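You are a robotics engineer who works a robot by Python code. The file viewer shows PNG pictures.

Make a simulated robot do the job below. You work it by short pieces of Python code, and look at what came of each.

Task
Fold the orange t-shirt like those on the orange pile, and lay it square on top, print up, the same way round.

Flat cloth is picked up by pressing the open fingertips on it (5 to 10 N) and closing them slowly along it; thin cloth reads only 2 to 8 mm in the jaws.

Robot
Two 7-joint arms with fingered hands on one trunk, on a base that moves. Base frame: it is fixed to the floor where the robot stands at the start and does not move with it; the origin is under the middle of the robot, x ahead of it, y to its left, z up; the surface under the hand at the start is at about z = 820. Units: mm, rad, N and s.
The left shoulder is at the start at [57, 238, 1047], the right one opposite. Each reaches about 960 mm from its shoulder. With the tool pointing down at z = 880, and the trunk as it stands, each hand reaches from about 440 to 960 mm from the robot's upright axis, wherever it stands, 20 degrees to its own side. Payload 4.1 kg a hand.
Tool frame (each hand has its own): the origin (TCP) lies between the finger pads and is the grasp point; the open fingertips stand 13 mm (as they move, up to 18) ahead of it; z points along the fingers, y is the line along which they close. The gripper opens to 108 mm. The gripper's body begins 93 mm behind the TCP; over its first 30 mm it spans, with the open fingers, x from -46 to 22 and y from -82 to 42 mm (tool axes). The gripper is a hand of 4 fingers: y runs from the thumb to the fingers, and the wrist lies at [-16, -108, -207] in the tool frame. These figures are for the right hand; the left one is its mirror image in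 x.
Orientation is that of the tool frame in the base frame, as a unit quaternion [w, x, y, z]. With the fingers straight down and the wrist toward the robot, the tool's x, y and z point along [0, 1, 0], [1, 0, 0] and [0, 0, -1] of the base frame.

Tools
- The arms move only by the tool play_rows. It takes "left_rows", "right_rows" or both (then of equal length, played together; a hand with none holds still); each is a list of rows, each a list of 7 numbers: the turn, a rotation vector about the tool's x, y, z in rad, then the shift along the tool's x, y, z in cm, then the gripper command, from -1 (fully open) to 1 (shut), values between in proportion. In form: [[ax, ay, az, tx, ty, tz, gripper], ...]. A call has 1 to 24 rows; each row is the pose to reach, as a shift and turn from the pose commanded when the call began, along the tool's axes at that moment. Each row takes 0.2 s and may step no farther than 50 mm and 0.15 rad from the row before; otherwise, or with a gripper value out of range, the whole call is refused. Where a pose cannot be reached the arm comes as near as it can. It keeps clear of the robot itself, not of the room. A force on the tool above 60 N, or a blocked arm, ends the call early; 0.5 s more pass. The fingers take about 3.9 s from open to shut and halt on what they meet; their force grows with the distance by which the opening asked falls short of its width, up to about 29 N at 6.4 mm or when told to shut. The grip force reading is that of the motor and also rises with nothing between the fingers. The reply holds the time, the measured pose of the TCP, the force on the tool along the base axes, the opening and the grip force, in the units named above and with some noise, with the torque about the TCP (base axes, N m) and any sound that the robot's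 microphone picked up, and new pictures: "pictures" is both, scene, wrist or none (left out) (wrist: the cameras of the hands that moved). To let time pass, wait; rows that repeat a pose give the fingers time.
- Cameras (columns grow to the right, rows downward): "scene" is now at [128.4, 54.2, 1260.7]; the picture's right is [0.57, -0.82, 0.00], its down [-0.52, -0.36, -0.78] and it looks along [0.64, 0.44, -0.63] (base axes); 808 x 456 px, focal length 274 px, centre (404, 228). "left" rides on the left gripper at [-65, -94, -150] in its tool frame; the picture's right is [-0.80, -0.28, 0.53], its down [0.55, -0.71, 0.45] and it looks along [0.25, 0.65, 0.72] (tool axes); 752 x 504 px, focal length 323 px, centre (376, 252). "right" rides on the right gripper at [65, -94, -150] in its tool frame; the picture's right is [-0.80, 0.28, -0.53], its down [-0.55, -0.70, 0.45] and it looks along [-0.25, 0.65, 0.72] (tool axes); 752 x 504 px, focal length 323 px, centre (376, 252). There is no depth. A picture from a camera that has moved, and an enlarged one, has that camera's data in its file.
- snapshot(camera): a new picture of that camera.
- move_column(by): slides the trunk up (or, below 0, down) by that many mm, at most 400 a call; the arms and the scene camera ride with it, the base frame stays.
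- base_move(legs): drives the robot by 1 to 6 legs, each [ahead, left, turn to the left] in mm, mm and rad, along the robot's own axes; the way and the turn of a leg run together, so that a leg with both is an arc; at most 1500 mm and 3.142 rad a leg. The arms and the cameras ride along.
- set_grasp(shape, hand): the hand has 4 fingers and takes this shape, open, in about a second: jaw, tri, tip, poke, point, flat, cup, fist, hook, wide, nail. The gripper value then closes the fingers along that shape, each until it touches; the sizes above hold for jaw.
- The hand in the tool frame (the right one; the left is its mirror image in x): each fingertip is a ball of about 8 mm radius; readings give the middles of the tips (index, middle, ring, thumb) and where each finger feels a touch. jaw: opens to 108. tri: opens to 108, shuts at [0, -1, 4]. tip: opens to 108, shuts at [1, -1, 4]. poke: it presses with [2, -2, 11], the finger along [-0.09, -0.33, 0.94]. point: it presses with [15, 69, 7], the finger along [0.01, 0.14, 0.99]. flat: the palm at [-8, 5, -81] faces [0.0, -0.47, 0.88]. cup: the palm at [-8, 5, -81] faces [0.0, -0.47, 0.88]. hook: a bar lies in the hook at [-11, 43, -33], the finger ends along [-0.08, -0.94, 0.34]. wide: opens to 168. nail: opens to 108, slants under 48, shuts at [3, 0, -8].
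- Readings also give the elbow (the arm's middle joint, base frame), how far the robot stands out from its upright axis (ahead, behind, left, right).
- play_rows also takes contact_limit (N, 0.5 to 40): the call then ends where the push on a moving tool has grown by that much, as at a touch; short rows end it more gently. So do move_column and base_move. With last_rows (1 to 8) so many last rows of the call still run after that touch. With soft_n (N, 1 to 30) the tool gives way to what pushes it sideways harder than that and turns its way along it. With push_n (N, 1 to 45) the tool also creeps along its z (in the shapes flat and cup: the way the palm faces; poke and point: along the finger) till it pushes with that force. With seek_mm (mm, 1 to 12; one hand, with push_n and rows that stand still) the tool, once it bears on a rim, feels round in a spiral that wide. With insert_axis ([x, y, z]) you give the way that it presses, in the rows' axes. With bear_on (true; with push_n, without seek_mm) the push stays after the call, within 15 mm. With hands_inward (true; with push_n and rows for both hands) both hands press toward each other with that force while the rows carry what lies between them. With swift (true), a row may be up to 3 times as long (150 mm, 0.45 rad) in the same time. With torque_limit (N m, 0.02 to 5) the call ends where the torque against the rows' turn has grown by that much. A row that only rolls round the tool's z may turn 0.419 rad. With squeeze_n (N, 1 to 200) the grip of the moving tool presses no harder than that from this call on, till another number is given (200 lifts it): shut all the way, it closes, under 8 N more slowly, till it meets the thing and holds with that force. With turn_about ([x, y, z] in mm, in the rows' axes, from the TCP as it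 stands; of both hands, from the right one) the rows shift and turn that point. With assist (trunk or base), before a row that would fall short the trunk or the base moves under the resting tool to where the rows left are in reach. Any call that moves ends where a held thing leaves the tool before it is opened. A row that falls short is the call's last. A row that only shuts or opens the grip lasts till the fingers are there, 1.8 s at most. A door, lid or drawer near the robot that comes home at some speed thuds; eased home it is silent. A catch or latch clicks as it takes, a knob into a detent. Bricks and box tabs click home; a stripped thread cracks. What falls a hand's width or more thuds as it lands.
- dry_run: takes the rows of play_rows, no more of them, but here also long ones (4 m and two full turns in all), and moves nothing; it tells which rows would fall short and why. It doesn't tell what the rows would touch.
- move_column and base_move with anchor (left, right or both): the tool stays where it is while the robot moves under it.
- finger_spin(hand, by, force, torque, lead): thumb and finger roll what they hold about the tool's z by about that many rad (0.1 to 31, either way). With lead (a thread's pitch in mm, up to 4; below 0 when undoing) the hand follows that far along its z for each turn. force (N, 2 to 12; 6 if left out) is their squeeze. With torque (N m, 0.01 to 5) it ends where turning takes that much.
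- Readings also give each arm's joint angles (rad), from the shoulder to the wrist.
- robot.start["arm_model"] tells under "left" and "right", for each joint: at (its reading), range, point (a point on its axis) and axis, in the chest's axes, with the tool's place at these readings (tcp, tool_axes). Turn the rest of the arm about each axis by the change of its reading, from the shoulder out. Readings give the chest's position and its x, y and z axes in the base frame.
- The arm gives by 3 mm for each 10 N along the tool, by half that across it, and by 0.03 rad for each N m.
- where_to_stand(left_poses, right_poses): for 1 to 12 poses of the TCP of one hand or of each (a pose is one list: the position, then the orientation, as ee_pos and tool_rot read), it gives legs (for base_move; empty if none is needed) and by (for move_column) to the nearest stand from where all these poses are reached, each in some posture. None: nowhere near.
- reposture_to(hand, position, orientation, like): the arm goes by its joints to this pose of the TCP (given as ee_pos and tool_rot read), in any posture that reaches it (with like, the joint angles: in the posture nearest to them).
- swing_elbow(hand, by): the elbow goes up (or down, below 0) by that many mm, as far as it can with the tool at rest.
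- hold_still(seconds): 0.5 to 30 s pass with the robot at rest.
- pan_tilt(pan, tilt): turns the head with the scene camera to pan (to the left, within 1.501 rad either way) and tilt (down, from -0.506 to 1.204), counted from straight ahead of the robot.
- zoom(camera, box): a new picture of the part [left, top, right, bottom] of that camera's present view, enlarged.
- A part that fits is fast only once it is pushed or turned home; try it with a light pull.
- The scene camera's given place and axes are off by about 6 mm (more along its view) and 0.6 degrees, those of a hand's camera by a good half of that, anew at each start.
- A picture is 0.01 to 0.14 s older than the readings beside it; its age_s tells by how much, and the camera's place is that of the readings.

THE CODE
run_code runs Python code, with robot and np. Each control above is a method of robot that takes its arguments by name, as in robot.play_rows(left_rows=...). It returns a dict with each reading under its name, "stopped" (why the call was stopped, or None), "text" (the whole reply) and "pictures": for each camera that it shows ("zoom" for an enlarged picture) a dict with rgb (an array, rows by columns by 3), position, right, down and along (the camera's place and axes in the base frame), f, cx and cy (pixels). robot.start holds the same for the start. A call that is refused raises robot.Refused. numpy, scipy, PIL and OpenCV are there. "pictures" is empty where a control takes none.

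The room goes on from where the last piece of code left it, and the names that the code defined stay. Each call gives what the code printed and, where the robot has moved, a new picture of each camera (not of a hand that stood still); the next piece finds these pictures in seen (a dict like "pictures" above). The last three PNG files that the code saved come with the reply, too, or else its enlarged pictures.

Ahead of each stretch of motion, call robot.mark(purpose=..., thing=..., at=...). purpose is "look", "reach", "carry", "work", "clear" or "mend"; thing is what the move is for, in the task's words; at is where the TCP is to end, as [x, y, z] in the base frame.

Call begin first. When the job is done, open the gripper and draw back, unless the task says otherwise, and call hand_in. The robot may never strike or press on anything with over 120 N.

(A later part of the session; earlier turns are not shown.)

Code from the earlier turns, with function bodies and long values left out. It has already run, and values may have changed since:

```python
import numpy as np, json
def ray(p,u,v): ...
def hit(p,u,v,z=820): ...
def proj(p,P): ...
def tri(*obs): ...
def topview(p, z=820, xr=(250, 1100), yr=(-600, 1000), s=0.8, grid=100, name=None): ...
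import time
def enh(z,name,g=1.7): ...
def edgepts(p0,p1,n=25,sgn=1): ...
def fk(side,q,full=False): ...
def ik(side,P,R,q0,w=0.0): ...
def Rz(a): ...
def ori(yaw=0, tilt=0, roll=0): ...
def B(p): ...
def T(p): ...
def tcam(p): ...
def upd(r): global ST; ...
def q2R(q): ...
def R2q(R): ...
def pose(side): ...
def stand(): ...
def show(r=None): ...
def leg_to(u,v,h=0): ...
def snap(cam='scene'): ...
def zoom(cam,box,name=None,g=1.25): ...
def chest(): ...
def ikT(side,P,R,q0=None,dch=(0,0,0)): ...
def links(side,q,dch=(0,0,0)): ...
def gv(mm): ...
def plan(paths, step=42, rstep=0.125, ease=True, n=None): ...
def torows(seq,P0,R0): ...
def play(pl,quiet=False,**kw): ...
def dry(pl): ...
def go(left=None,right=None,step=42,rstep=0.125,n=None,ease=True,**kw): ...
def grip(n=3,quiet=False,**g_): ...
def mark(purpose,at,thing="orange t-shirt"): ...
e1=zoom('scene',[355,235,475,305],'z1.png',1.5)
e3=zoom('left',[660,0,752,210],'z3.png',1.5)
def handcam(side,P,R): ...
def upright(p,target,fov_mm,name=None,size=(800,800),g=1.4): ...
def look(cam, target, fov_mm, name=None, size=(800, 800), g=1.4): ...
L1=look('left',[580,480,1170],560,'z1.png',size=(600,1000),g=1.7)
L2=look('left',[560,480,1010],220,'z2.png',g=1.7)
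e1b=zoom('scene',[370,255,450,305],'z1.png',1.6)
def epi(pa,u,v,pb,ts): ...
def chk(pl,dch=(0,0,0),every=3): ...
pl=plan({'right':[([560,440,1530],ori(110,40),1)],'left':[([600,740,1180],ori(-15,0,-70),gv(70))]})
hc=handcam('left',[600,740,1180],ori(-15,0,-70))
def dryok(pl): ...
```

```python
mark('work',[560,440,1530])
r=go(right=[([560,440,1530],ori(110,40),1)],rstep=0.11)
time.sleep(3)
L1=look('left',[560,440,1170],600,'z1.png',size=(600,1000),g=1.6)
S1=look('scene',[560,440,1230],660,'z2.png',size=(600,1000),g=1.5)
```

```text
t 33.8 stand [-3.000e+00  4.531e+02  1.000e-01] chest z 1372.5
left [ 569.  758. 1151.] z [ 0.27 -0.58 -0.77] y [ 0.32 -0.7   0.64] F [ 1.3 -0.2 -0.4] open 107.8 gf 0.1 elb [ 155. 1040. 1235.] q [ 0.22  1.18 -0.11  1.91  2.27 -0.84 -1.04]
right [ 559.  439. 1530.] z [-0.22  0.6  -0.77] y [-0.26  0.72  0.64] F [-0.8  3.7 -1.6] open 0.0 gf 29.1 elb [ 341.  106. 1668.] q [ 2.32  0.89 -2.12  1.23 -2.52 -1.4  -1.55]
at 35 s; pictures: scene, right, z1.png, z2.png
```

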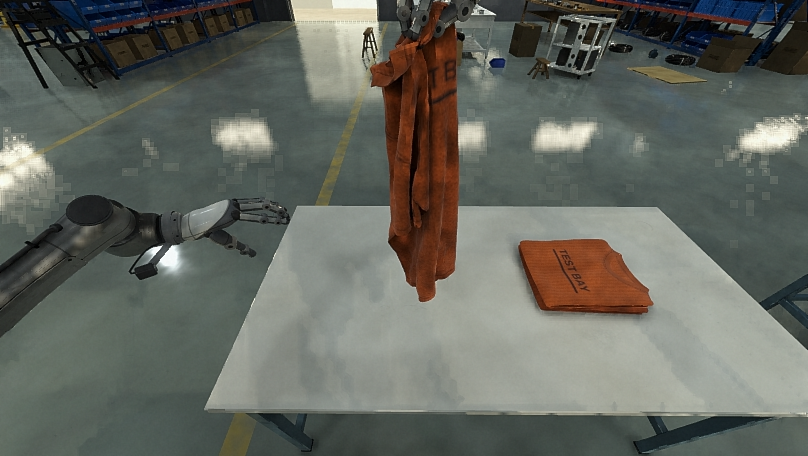

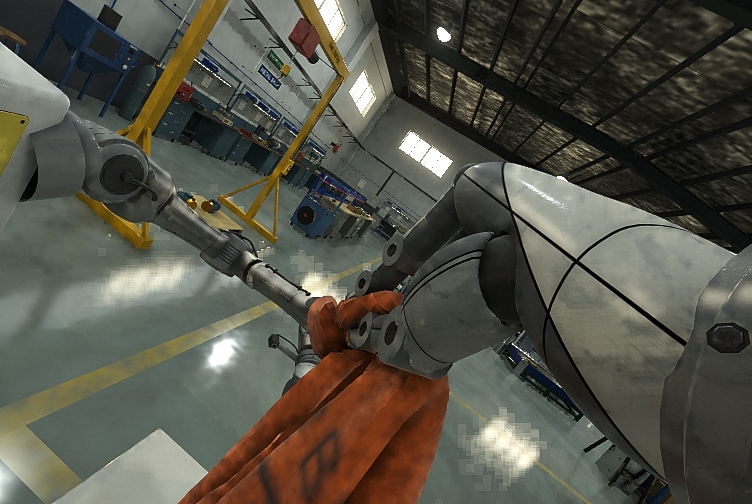

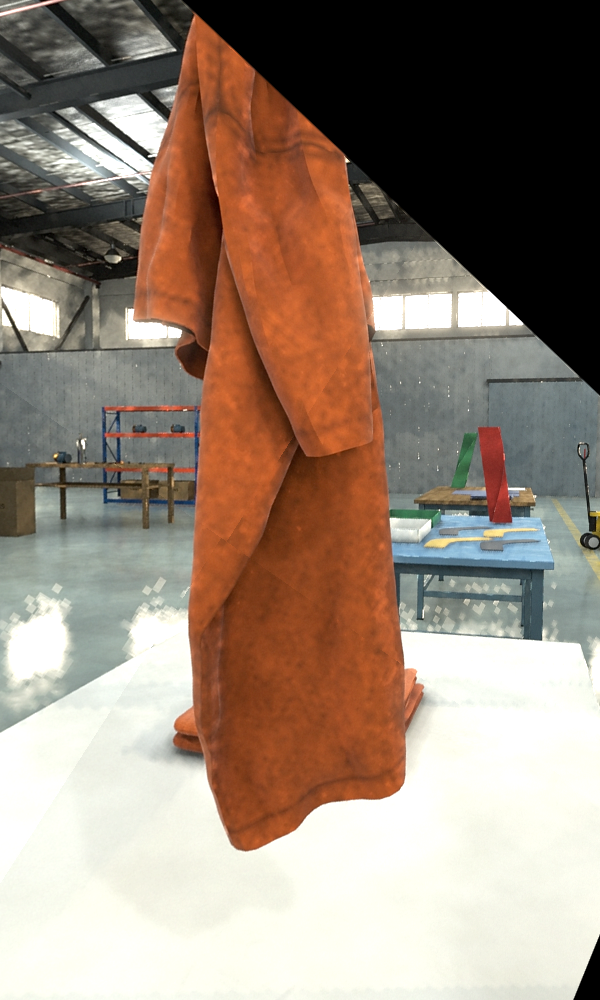

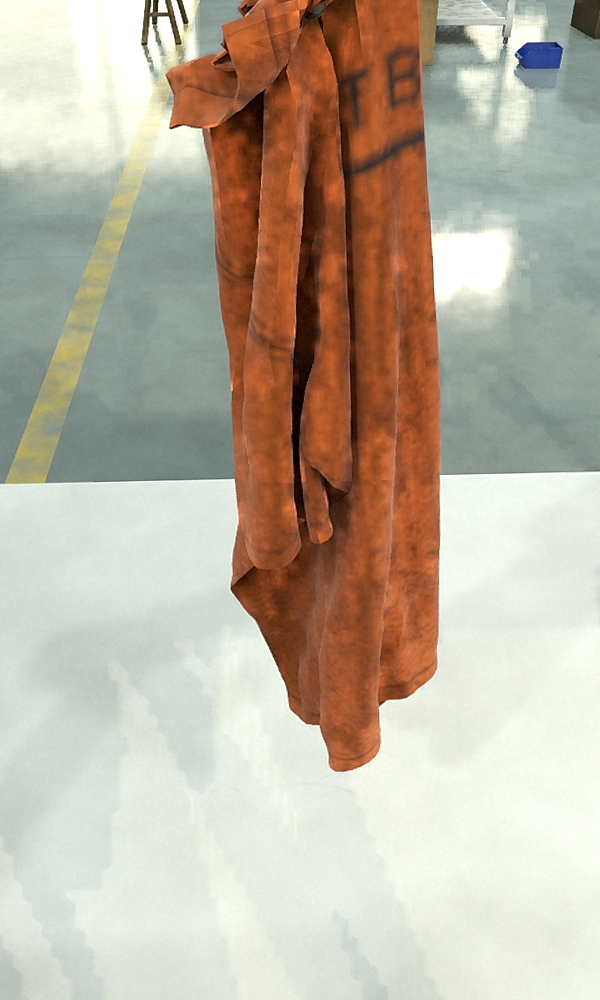

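```python
L2=look('left',[560,480,1310],300,'z1.png',size=(800,1000),g=1.7)
L3=look('left',[590,450,1030],260,'z2.png',size=(800,900),g=1.7)
S2=look('scene',[550,480,1380],330,'z3.png',size=(700,1000),g=1.5)
```

```text
at 35 s; pictures: z1.png, z2.png, z3.png
```

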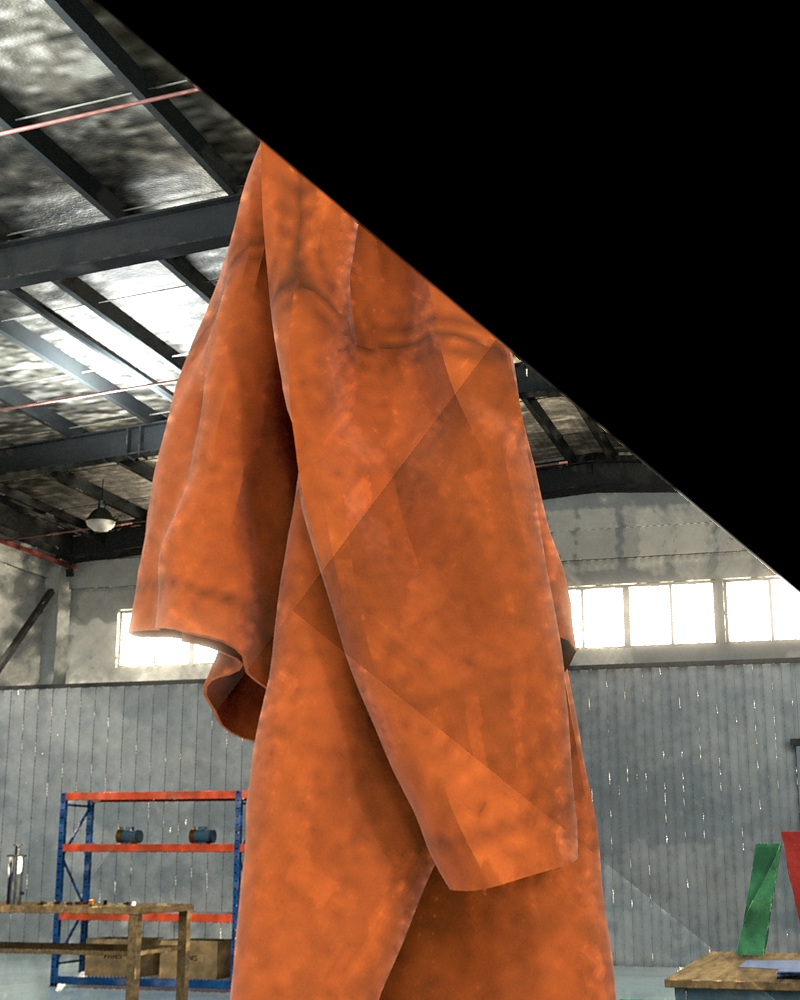

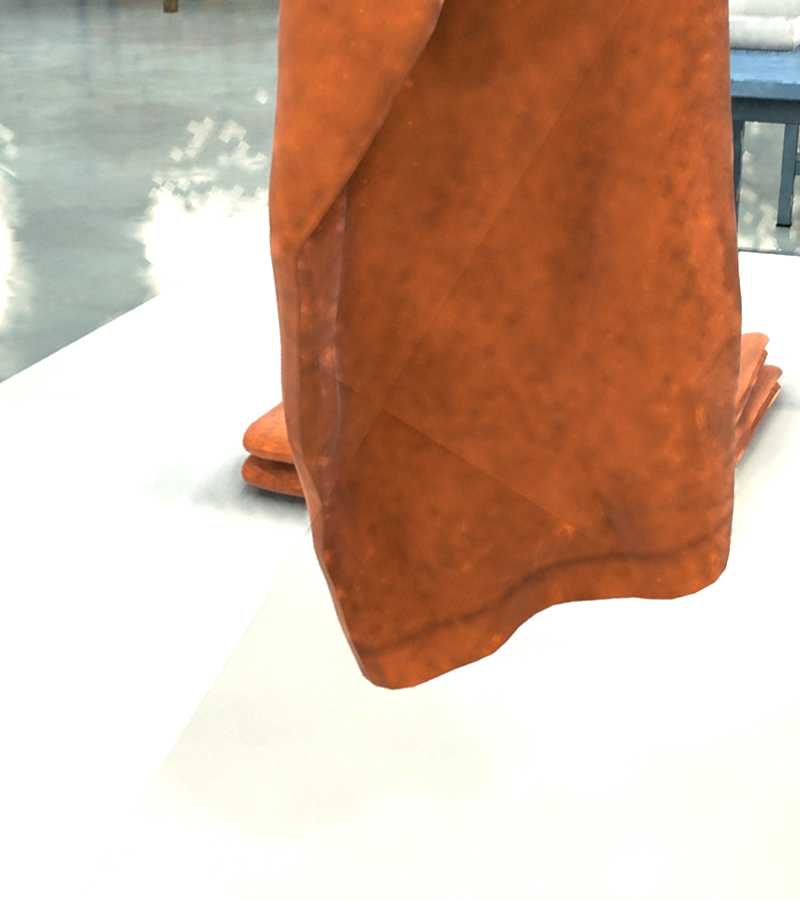

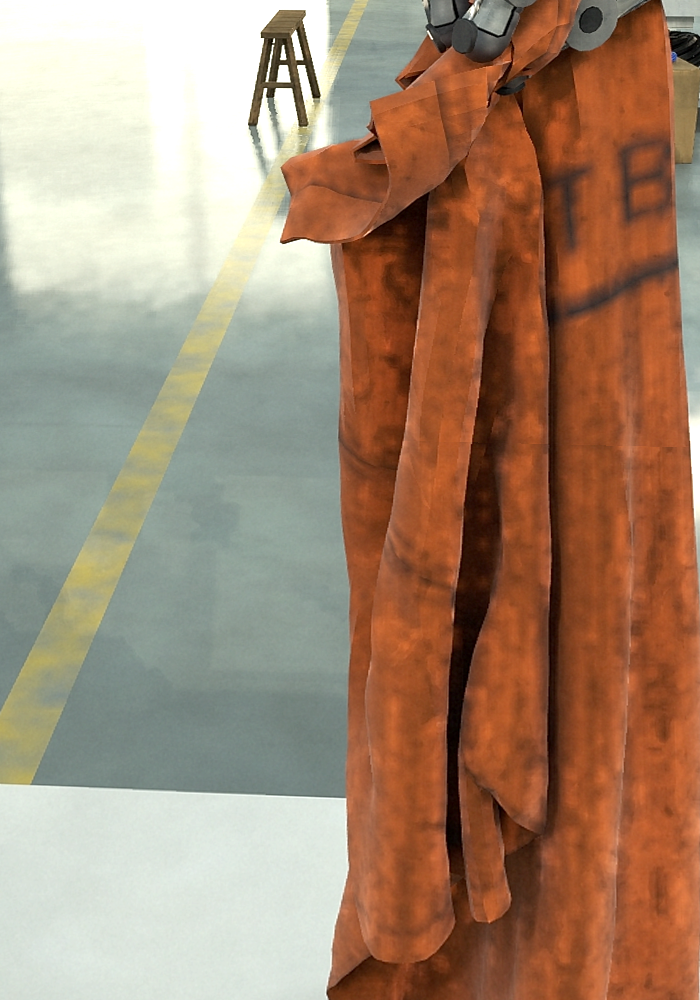

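```python
print('shoulder',tri((L2,295,285),(S2,340,435)))
for x in epi(L2,295,285,S2,range(360,480,15)):print(x)
print('valley',tri((L2,395,345),(S2,390,468)))
for x in epi(L2,395,345,S2,range(360,480,15)):print(x)
print('near ridge',tri((L2,480,330),(S2,385,550)))
print('sleeve end',tri((L2,460,890),(S2,362,945)),tri((L2,577,858),(S2,405,962)))
print('other sleeve')
for x in epi(L2,132,630,S2,range(420,600,30)):print(x)
print('knee',tri((L1,190,645),(S1,232,588)),'corner',tri((L1,240,850),(S1,292,710)))
```

```text
shoulder (array([ 593.7,  485.5, 1382.4]), array([1.7, 1.7]))
([559.0, 573.0, 1342.0], [87.0, 578.0])
([564.0, 560.0, 1348.0], [125.0, 558.0])
([569.0, 547.0, 1354.0], [163.0, 538.0])
([574.0, 534.0, 1359.0], [201.0, 518.0])
([579.0, 521.0, 1365.0], [238.0, 499.0])
([584.0, 509.0, 1371.0], [276.0, 479.0])
([589.0, 496.0, 1376.0], [313.0, 460.0])
([594.0, 483.0, 1382.0], [350.0, 440.0])
valley (array([ 570.8,  464.1, 1373.8]), array([8.5, 8.5]))
([537.0, 560.0, 1329.0], [113.0, 644.0])
([541.0, 547.0, 1334.0], [153.0, 626.0])
([545.0, 533.0, 1339.0], [194.0, 609.0])
([549.0, 520.0, 1344.0], [234.0, 591.0])
([554.0, 506.0, 1349.0], [274.0, 573.0])
([558.0, 493.0, 1354.0], [314.0, 556.0])
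([562.0, 479.0, 1360.0], [354.0, 538.0])
([566.0, 466.0, 1365.0], [394.0, 520.0])
near ridge (array([ 538.1,  467.5, 1367.1]), array([1., 1.]))
sleeve end (array([ 542.3,  475.2, 1195.5]), array([2.1, 2.1])) (array([ 515.4,  457.6, 1207.7]), array([2.7, 2.7]))
other sleeve
([629.0, 515.0, 1269.0], [278.0, 652.0])
([643.0, 489.0, 1273.0], [343.0, 628.0])
([656.0, 462.0, 1278.0], [406.0, 604.0])
([670.0, 436.0, 1282.0], [468.0, 582.0])
([683.0, 410.0, 1286.0], [527.0, 559.0])
([697.0, 383.0, 1291.0], [585.0, 538.0])
knee (array([ 610.5,  493.2, 1093. ]), array([1.8, 1.8])) corner (array([597., 446., 949.]), array([0.6, 0.6]))
at 35 s; pictures: none, as the robot has not moved
```

```python
oL=ori(-20,0,-85);tgt=np.array([588,468,1380.])
pre=tgt-oL[:,2]*75
pl=plan({'left':[([630,650,1330],ori(-30,10,-65),gv(70)),(pre,oL,gv(52))]});print(dryok(pl));chk(pl,every=4)
mark('reach',tgt)
r=play(pl)
L2=look('left',[590,480,1380],220,'z1.png',size=(800,800),g=1.6)
S2=look('scene',[590,500,1380],260,'z2.png',size=(800,800),g=1.5)
```

```text
('OK', 14)
left 0 [ 577.  757. 1162.] [ 0.28  1.18 -0.14  1.86  2.29 -0.87 -0.97] 0.0 0.0 elb [ 172. 1038. 1241.]
left 4 [ 616.  727. 1242.] [ 0.62  1.2  -0.34  1.69  2.35 -0.98 -0.44] 0.0 0.0 elb [ 249. 1024. 1289.]
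left 8 [ 630.  665. 1315.] [ 0.86  1.17 -0.5   1.64  2.42 -0.99  0.09] 0.0 0.0 elb [ 300. 1002. 1323.]
left 12 [ 617.  555. 1380.] [ 1.    1.18 -0.69  1.88  2.45 -0.55  0.61] 0.0 0.0 elb [ 319.  993. 1351.]
left 13 [ 614.  538. 1387.] [ 1.04  1.18 -0.74  1.92  2.44 -0.47  0.68] 0.0 0.0 elb [ 323.  990. 1359.]
t 39.0 stand [-3.000e+00  4.531e+02  1.000e-01] chest z 1373.5
left [ 614.  539. 1388.] z [-0.34 -0.94 -0.08] y [ 0.94 -0.34 -0.  ] F [2.9 1.3 0.1] open 51.9 gf 0.1 elb [ 319.  994. 1365.] q [ 1.05  1.2  -0.76  1.94  2.45 -0.44  0.68]
right [ 560.  440. 1530.] z [-0.22  0.6  -0.77] y [-0.26  0.72  0.64] F [-1.4  1.4 -2.4] open 0.0 gf 29.4 elb [ 341.  106. 1670.] q [ 2.32  0.89 -2.12  1.24 -2.52 -1.39 -1.55]
at 39 s; pictures: scene, left, z1.png, z2.png
```

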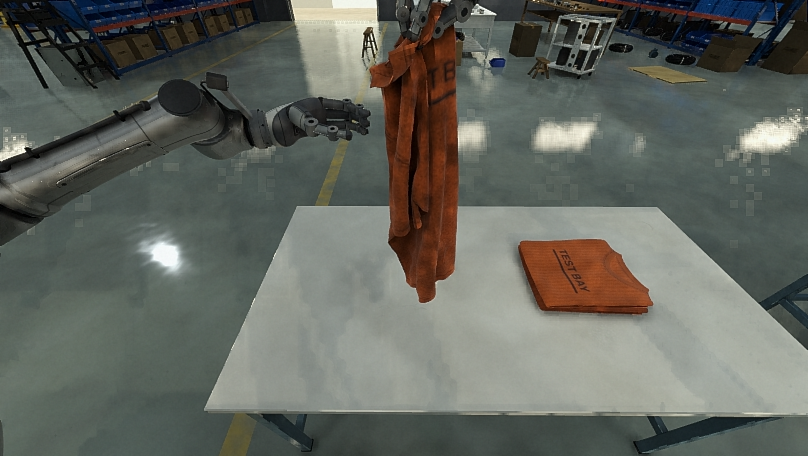

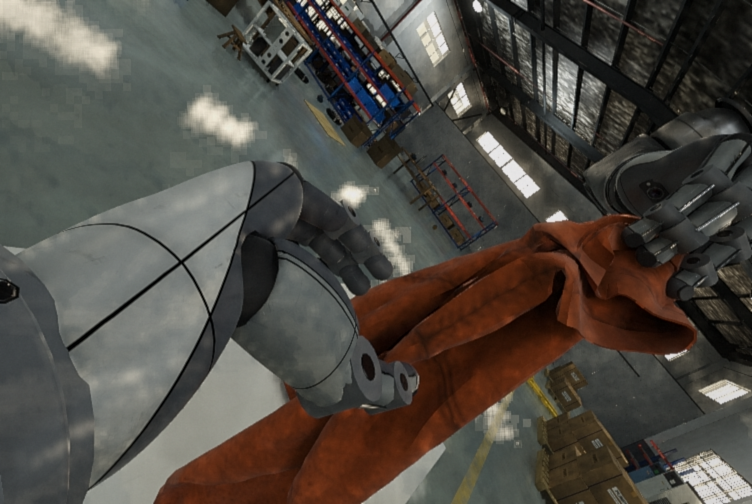

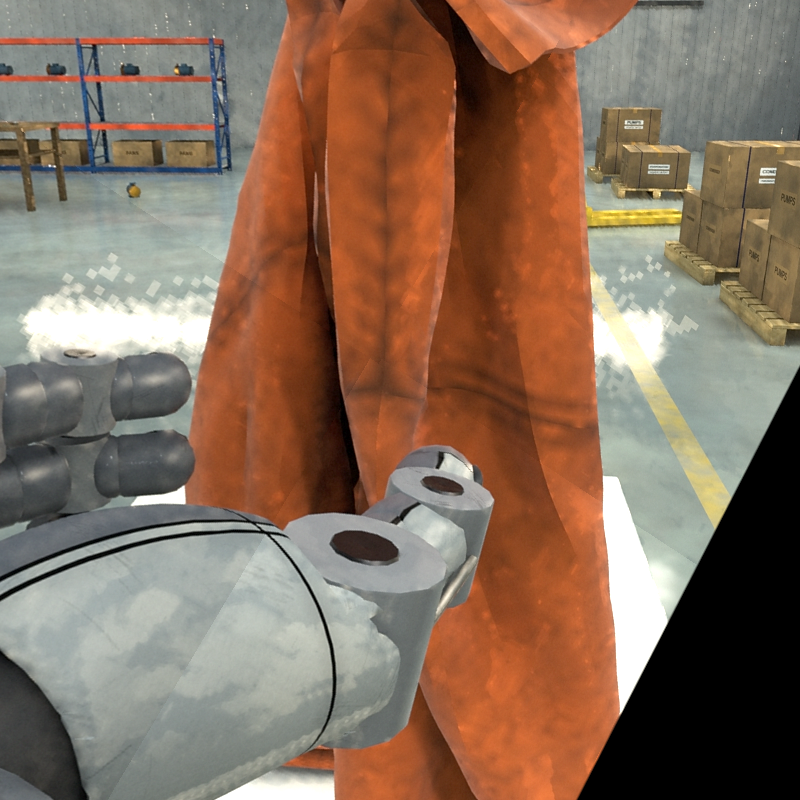

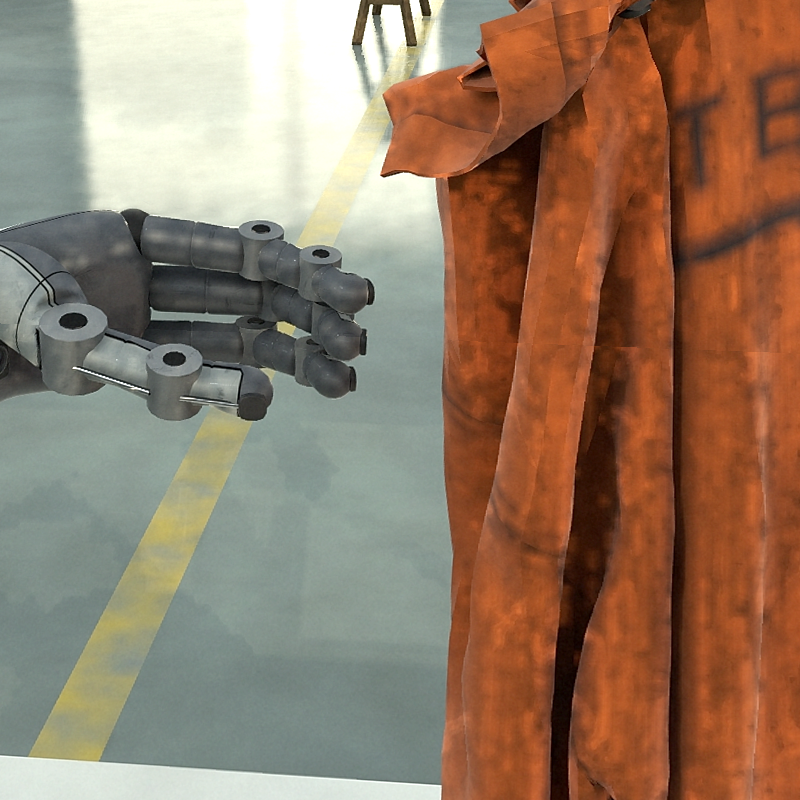

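```python
X,res=tri((L2,383,395),(S2,443,395));print(X,res)
tgt=X+oL[:,2]*20+np.array([0,0,1])
print(tgt)
mark('reach',tgt)
r=go(left=[(tgt,oL,gv(52))],step=22)
L2=look('left',tgt,200,'z1.png',size=(700,700),g=1.6)
r=grip(left=1.0,n=2)
L3=look('left',tgt,200,'z2.png',size=(700,700),g=1.6)
S2=look('scene',tgt,260,'z3.png',size=(700,700),g=1.5)
```

```text
[ 593.6  485.9 1382.2] [1.4 1.4]
[ 586.78562693  467.17766387 1381.45688515]
t 40.8 stand [-3.000e+00  4.531e+02  1.000e-01] chest z 1373.5
left [ 586.  467. 1382.] z [-0.35 -0.93 -0.08] y [ 0.94 -0.35 -0.  ] F [ 2.2  2.8 -1. ] open 51.9 gf 0.0 elb [ 346.  972. 1401.] q [ 1.24  1.17 -1.03  2.09  2.32 -0.17  0.84]
right [ 559.  439. 1530.] z [-0.22  0.6  -0.77] y [-0.26  0.72  0.64] F [-1.7  1.9 -2. ] open 0.0 gf 28.8 elb [ 341.  106. 1670.] q [ 2.32  0.89 -2.12  1.24 -2.52 -1.39 -1.55]
t 45.1 stand [-3.000e+00  4.531e+02  1.000e-01] chest z 1373.5
left [ 587.  467. 1382.] z [-0.35 -0.93 -0.08] y [ 0.94 -0.35 -0.  ] F [ 1.9  2.4 -1.1] open 0.0 gf 29.2 elb [ 346.  972. 1401.] q [ 1.24  1.17 -1.03  2.08  2.32 -0.17  0.84]
right [ 560.  439. 1530.] z [-0.22  0.6  -0.77] y [-0.26  0.72  0.64] F [-1.7  2.  -1.9] open 0.0 gf 29.2 elb [ 341.  106. 1670.] q [ 2.32  0.89 -2.12  1.24 -2.52 -1.39 -1.55]
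at 46 s; pictures: scene, left, z1.png, z2.png, z3.png
```

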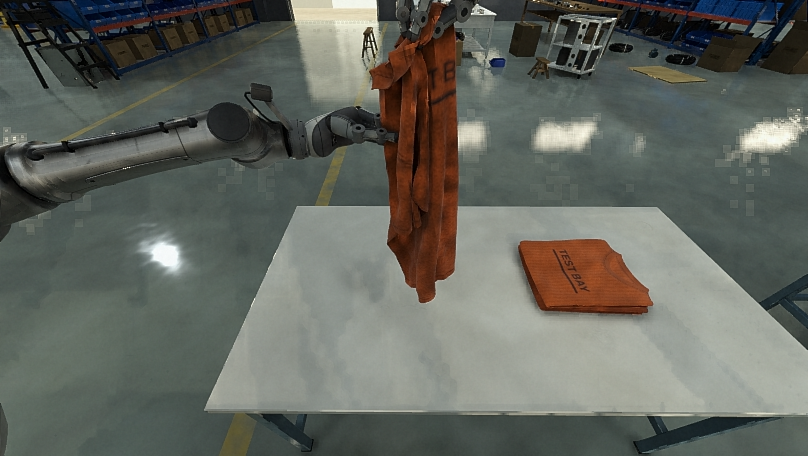

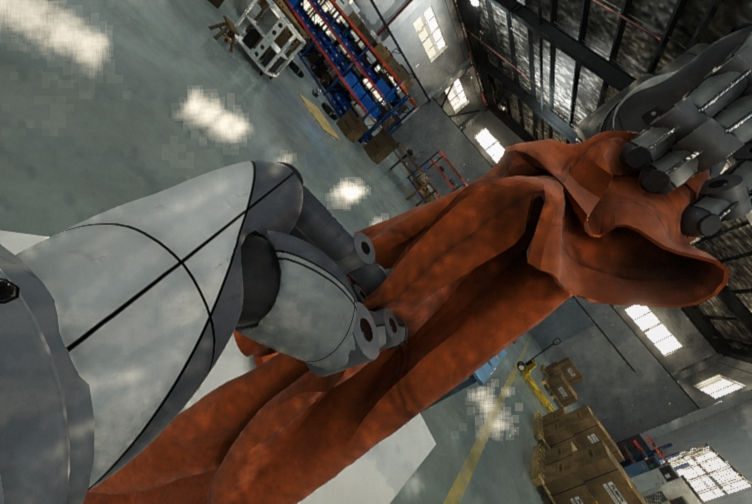

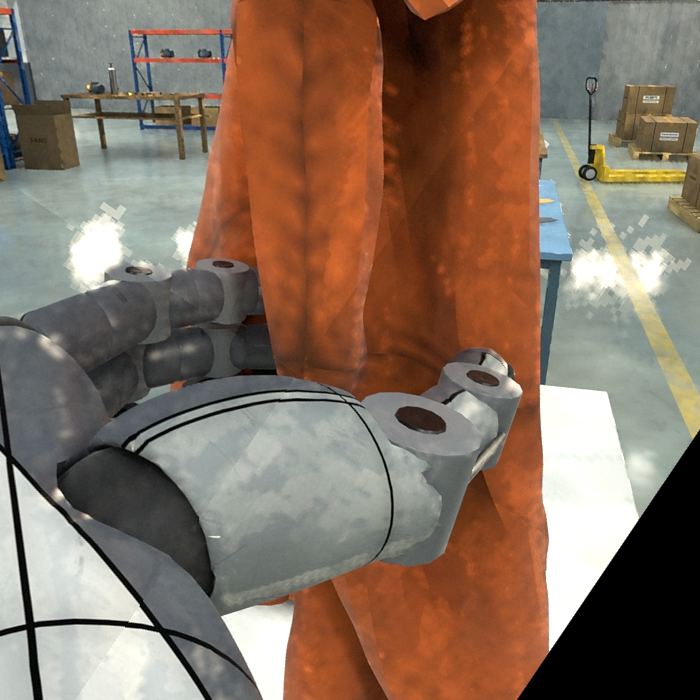

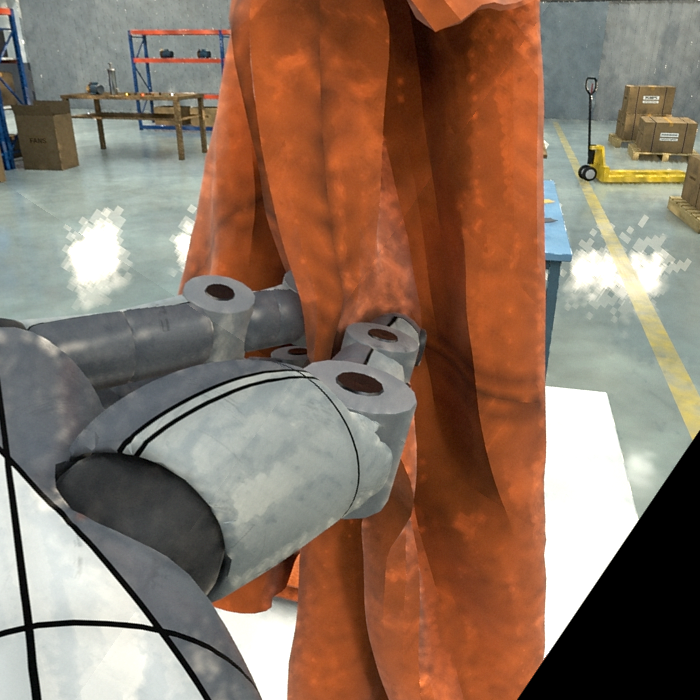

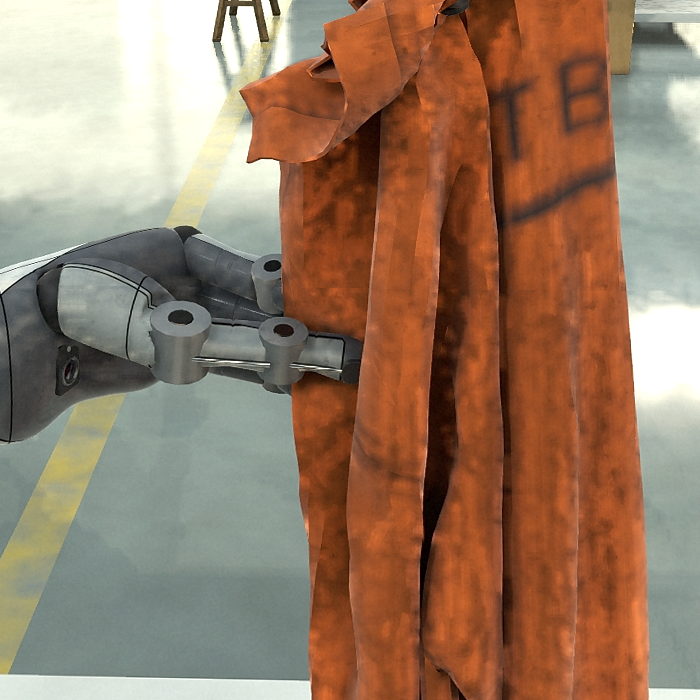

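```python
pl=plan({'left':[([580,530,1440],ori(-12,10,-65),1),([570,560,1530],ori(0,25,-35),1)]});print(dryok(pl));chk(pl,every=4)
mark('work',[570,560,1530])
r=play(pl)
S2=look('scene',[570,500,1400],400,'z3.png',size=(800,800),g=1.5)
```

```text
('OK', 11)
left 0 [ 586.  478. 1390.] [ 1.28  1.22 -1.07  2.1   2.3  -0.17  0.85] 0.0 0.0 elb [ 338.  978. 1419.]
left 4 [ 579.  535. 1451.] [ 2.26  1.41 -2.04  2.22  2.36  0.05  0.81] 0.0 0.0 elb [ 248.  960. 1615.]
left 8 [ 572.  558. 1511.] [ 2.83  1.19 -2.52  2.13  2.81  0.05  0.4 ] 15.8 0.11 elb [ 180.  881. 1724.]
left 10 [ 570.  560. 1530.] [ 2.85  1.15 -2.52  2.07  2.81  0.    0.35] 29.2 0.2 elb [ 176.  868. 1733.]
t 49.4 stand [-3.000e+00  4.531e+02  1.000e-01] chest z 1372.6
left [ 570.  559. 1531.] z [ 0.35 -0.57 -0.75] y [ 0.91 -0.    0.42] F [ 2.3  0.6 -2. ] open 0.0 gf 28.9 elb [ 331.  977. 1459.] q [ 1.38  1.23 -0.61  2.35  1.09 -1.22  1.64]
right [ 560.  440. 1530.] z [-0.22  0.6  -0.77] y [-0.26  0.72  0.64] F [-2.1  1.1 -0.5] open 0.0 gf 29.2 elb [ 341.  106. 1669.] q [ 2.32  0.89 -2.12  1.23 -2.52 -1.39 -1.55]
at 51 s; pictures: scene, left, z3.png
```

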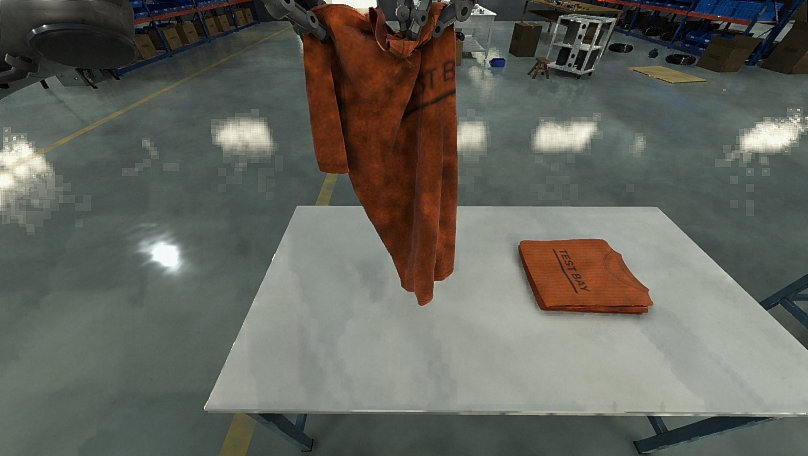

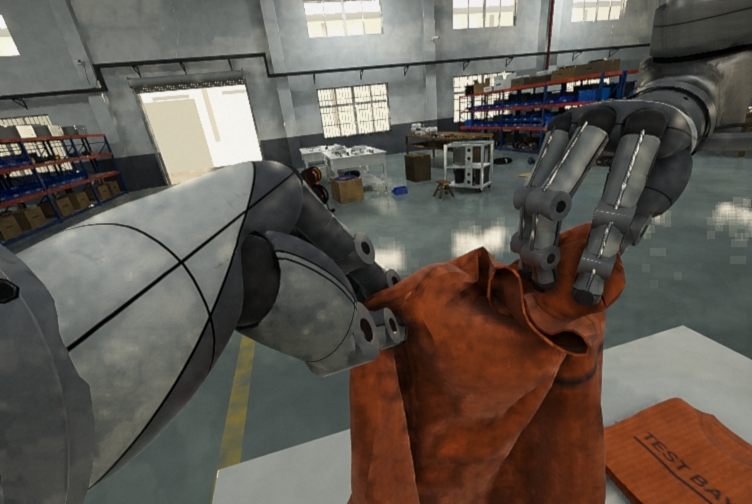

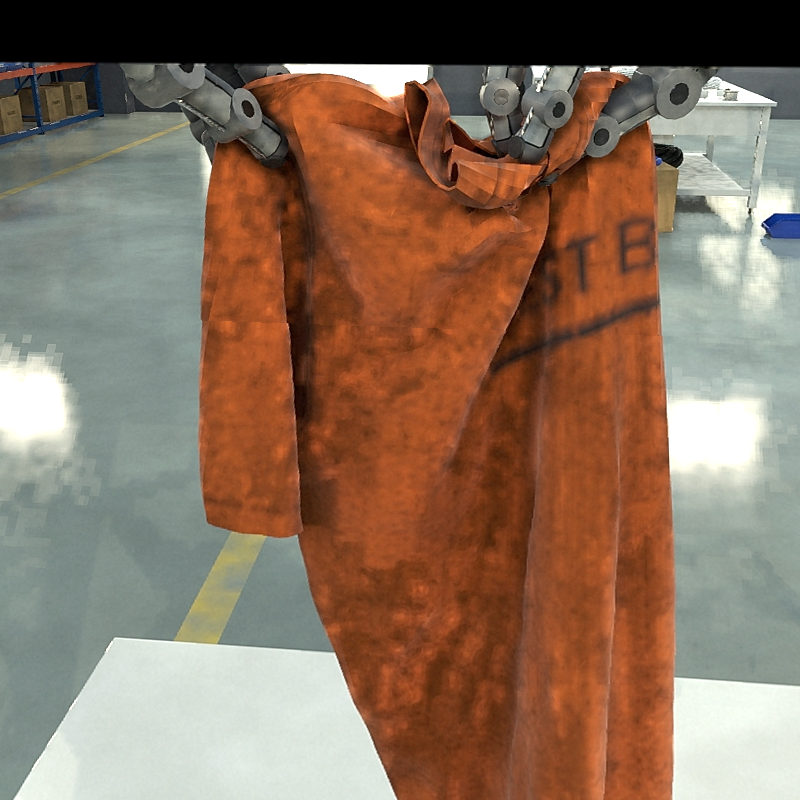

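```python
mark('clear',[600,250,1400])
r=grip(right=gv(60),n=1,quiet=True)
pl=plan({'right':[([572,385,1580],ori(100,30),gv(75)),([600,280,1520],ori(65,25,20),gv(75)),([610,250,1350],ori(35,15,55),gv(65))]});print(dryok(pl))
r=play(pl)
time.sleep(2)
S1=look('scene',[570,540,1180],760,'z2.png',size=(600,1000),g=1.5)
```

```text
('OK', 14)
t 57.0 stand [-3.000e+00  4.531e+02  1.000e-01] chest z 1372.5
left [ 569.  558. 1531.] z [ 0.35 -0.57 -0.75] y [ 0.91 -0.    0.42] F [ 1.4  0.  -1. ] open 0.0 gf 28.9 elb [ 330.  977. 1458.] q [ 1.38  1.23 -0.61  2.35  1.09 -1.22  1.64]
right [ 610.  251. 1349.] z [-0.34  0.76 -0.55] y [0.79 0.55 0.27] F [-1.   2.3 -0.5] open 66.0 gf 0.1 elb [ 315.  -21. 1596.] q [ 2.11  1.21 -2.37  1.48 -2.57 -1.01 -0.91]
at 57 s; pictures: scene, right, z2.png
```

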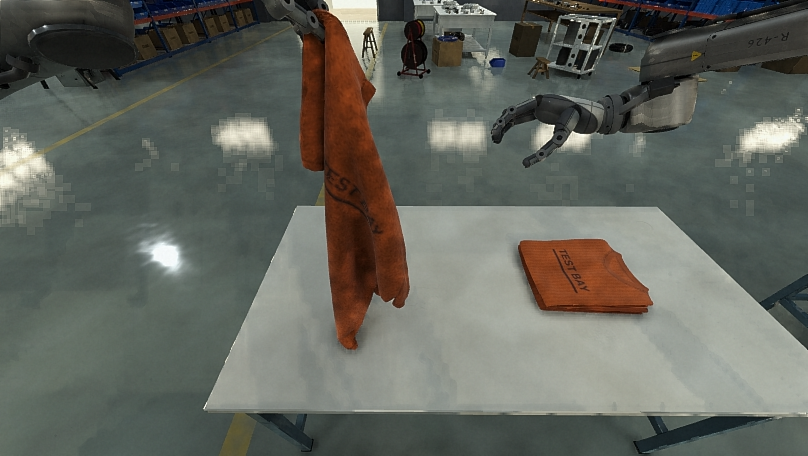

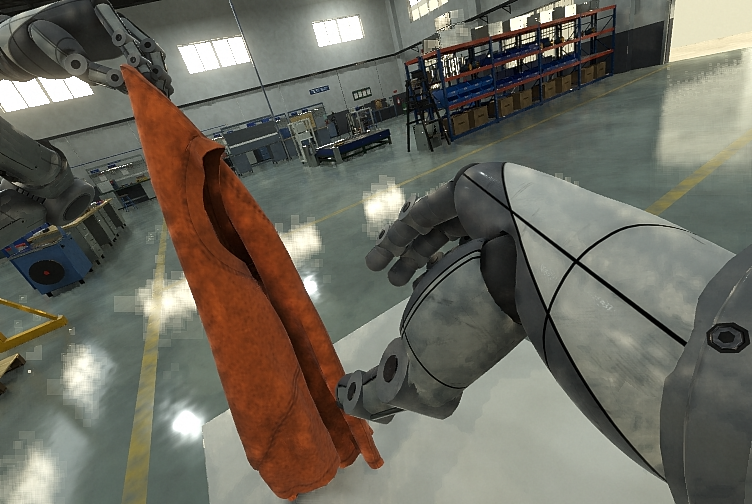

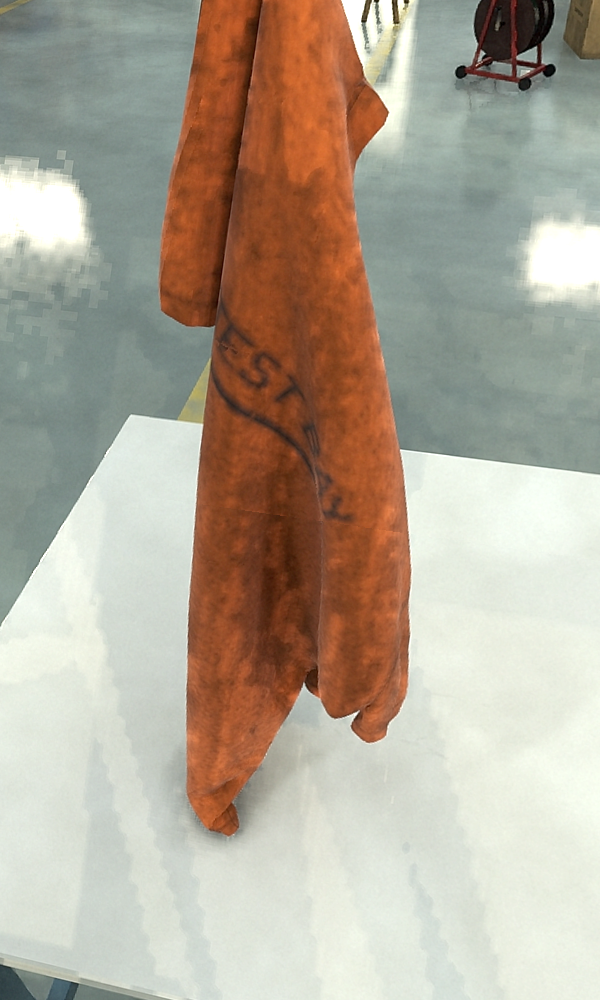

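```python
R1=look('right',[570,480,1200],600,'z1.png',size=(600,1000),g=1.5)
R2=look('right',[570,460,1120],300,'z3.png',size=(800,900),g=1.5)
S2=look('scene',[570,470,1100],330,'z2.png',size=(800,900),g=1.5)
```

```text
at 57 s; pictures: z1.png, z3.png, z2.png
```

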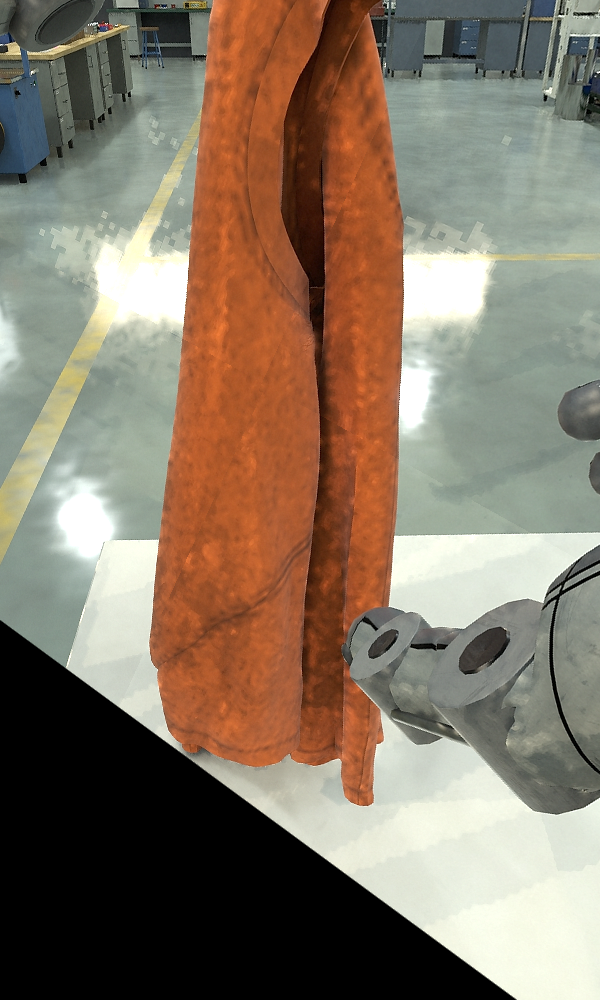

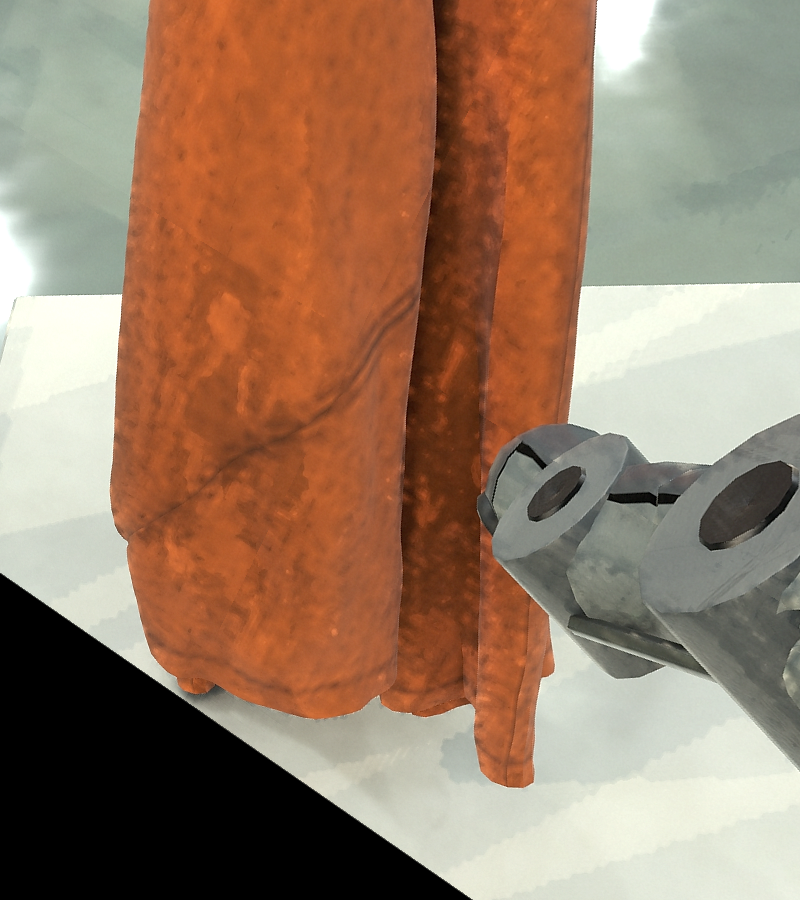

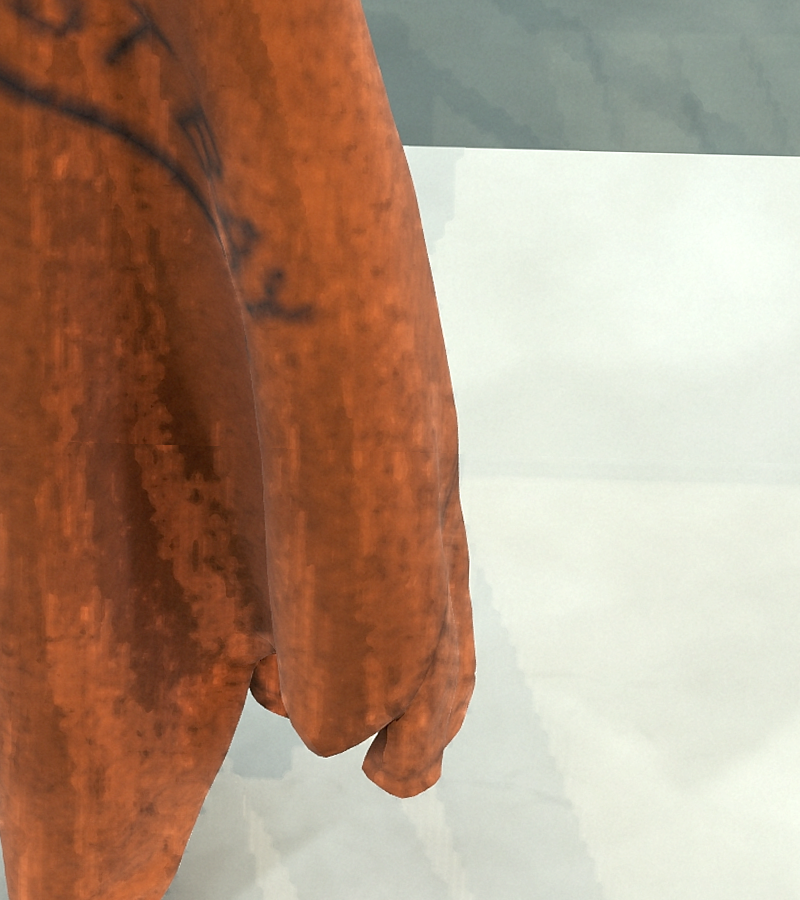

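```python
print(tri((R2,415,300),(S2,457,455)),tri((R2,130,540),(S2,325,757)))
pl=plan({'left':[([630,550,1570],ori(-45,25,-35),1)],'right':[([610,310,1170],ori(25,5,75),gv(55))]});print(dryok(pl));chk(pl,every=4)
```

```text
(array([ 555.6,  461.9, 1154.4]), array([29.2, 29.2])) (array([ 469.4,  491.2, 1047.9]), array([1.6, 1.6]))
('OK', 8)
left 0 [ 574.  557. 1534.] [ 1.35  1.24 -0.59  2.31  1.14 -1.15  1.54] 0.0 0.0 elb [ 330.  977. 1453.]
left 4 [ 610.  553. 1557.] [ 1.34  1.11 -0.45  1.92  1.71 -1.02  0.78] 0.0 0.0 elb [ 364.  951. 1434.]
left 7 [ 630.  550. 1570.] [ 1.4   0.95 -0.37  1.6   1.97 -1.22  0.38] 0.0 0.0 elb [ 403.  904. 1432.]
right 0 [ 610.  256. 1335.] [ 2.07  1.19 -2.35  1.48 -2.54 -1.01 -0.92] 0.0 0.0 elb [ 328.  -21. 1585.]
right 4 [ 610.  290. 1230.] [ 1.78  1.09 -2.26  1.46 -2.37 -0.98 -1.01] 0.0 0.0 elb [ 377.  -14. 1510.]
right 7 [ 610.  310. 1170.] [ 1.61  1.01 -2.21  1.39 -2.29 -0.99 -1.03] 0.0 0.0 elb [ 401.   -4. 1456.]
at 57 s; pictures: scene
```

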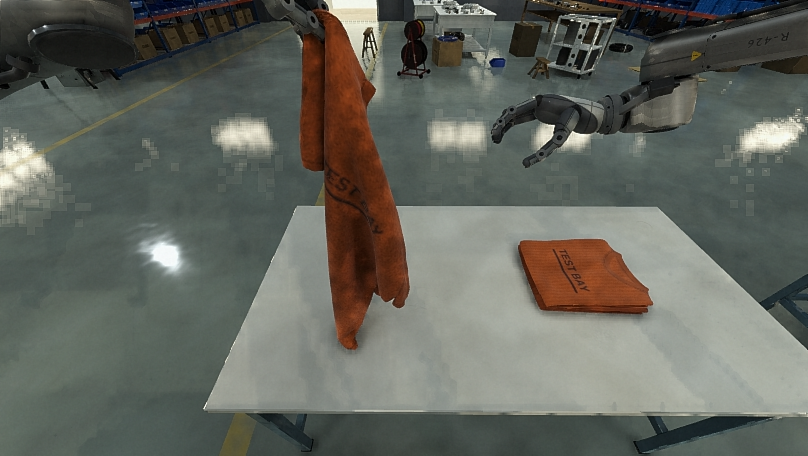

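```python
pl=plan({'left':[([630,540,1570],ori(-45,25,-35),1)],'right':[([620,340,1175],ori(25,5,75),gv(55))]},step=32,rstep=0.09)
mark('reach',[580,490,1170])
r=play(pl)
time.sleep(3)
R1=look('right',[590,510,1200],450,'z1.png',size=(800,1000),g=1.5)
S2=look('scene',[580,510,1200],450,'z2.png',size=(800,1000),g=1.5)
```

```text
t 60.6 stand [-3.000e+00  4.531e+02  1.000e-01] chest z 1373.6
left [ 631.  542. 1570.] z [-0.16 -0.65 -0.74] y [ 0.64 -0.64  0.42] F [-0.  -0.2 -0.6] open 0.0 gf 28.7 elb [ 396.  912. 1444.] q [ 1.43  0.98 -0.44  1.63  2.   -1.16  0.39]
right [ 620.  340. 1175.] z [-0.39  0.89 -0.26] y [0.9  0.42 0.09] F [ 0.6  1.  -0.1] open 55.3 gf 0.1 elb [ 406.    9. 1460.] q [ 1.62  0.98 -2.18  1.41 -2.27 -0.94 -1.03]
at 65 s; pictures: scene, right, left, z1.png, z2.png
```

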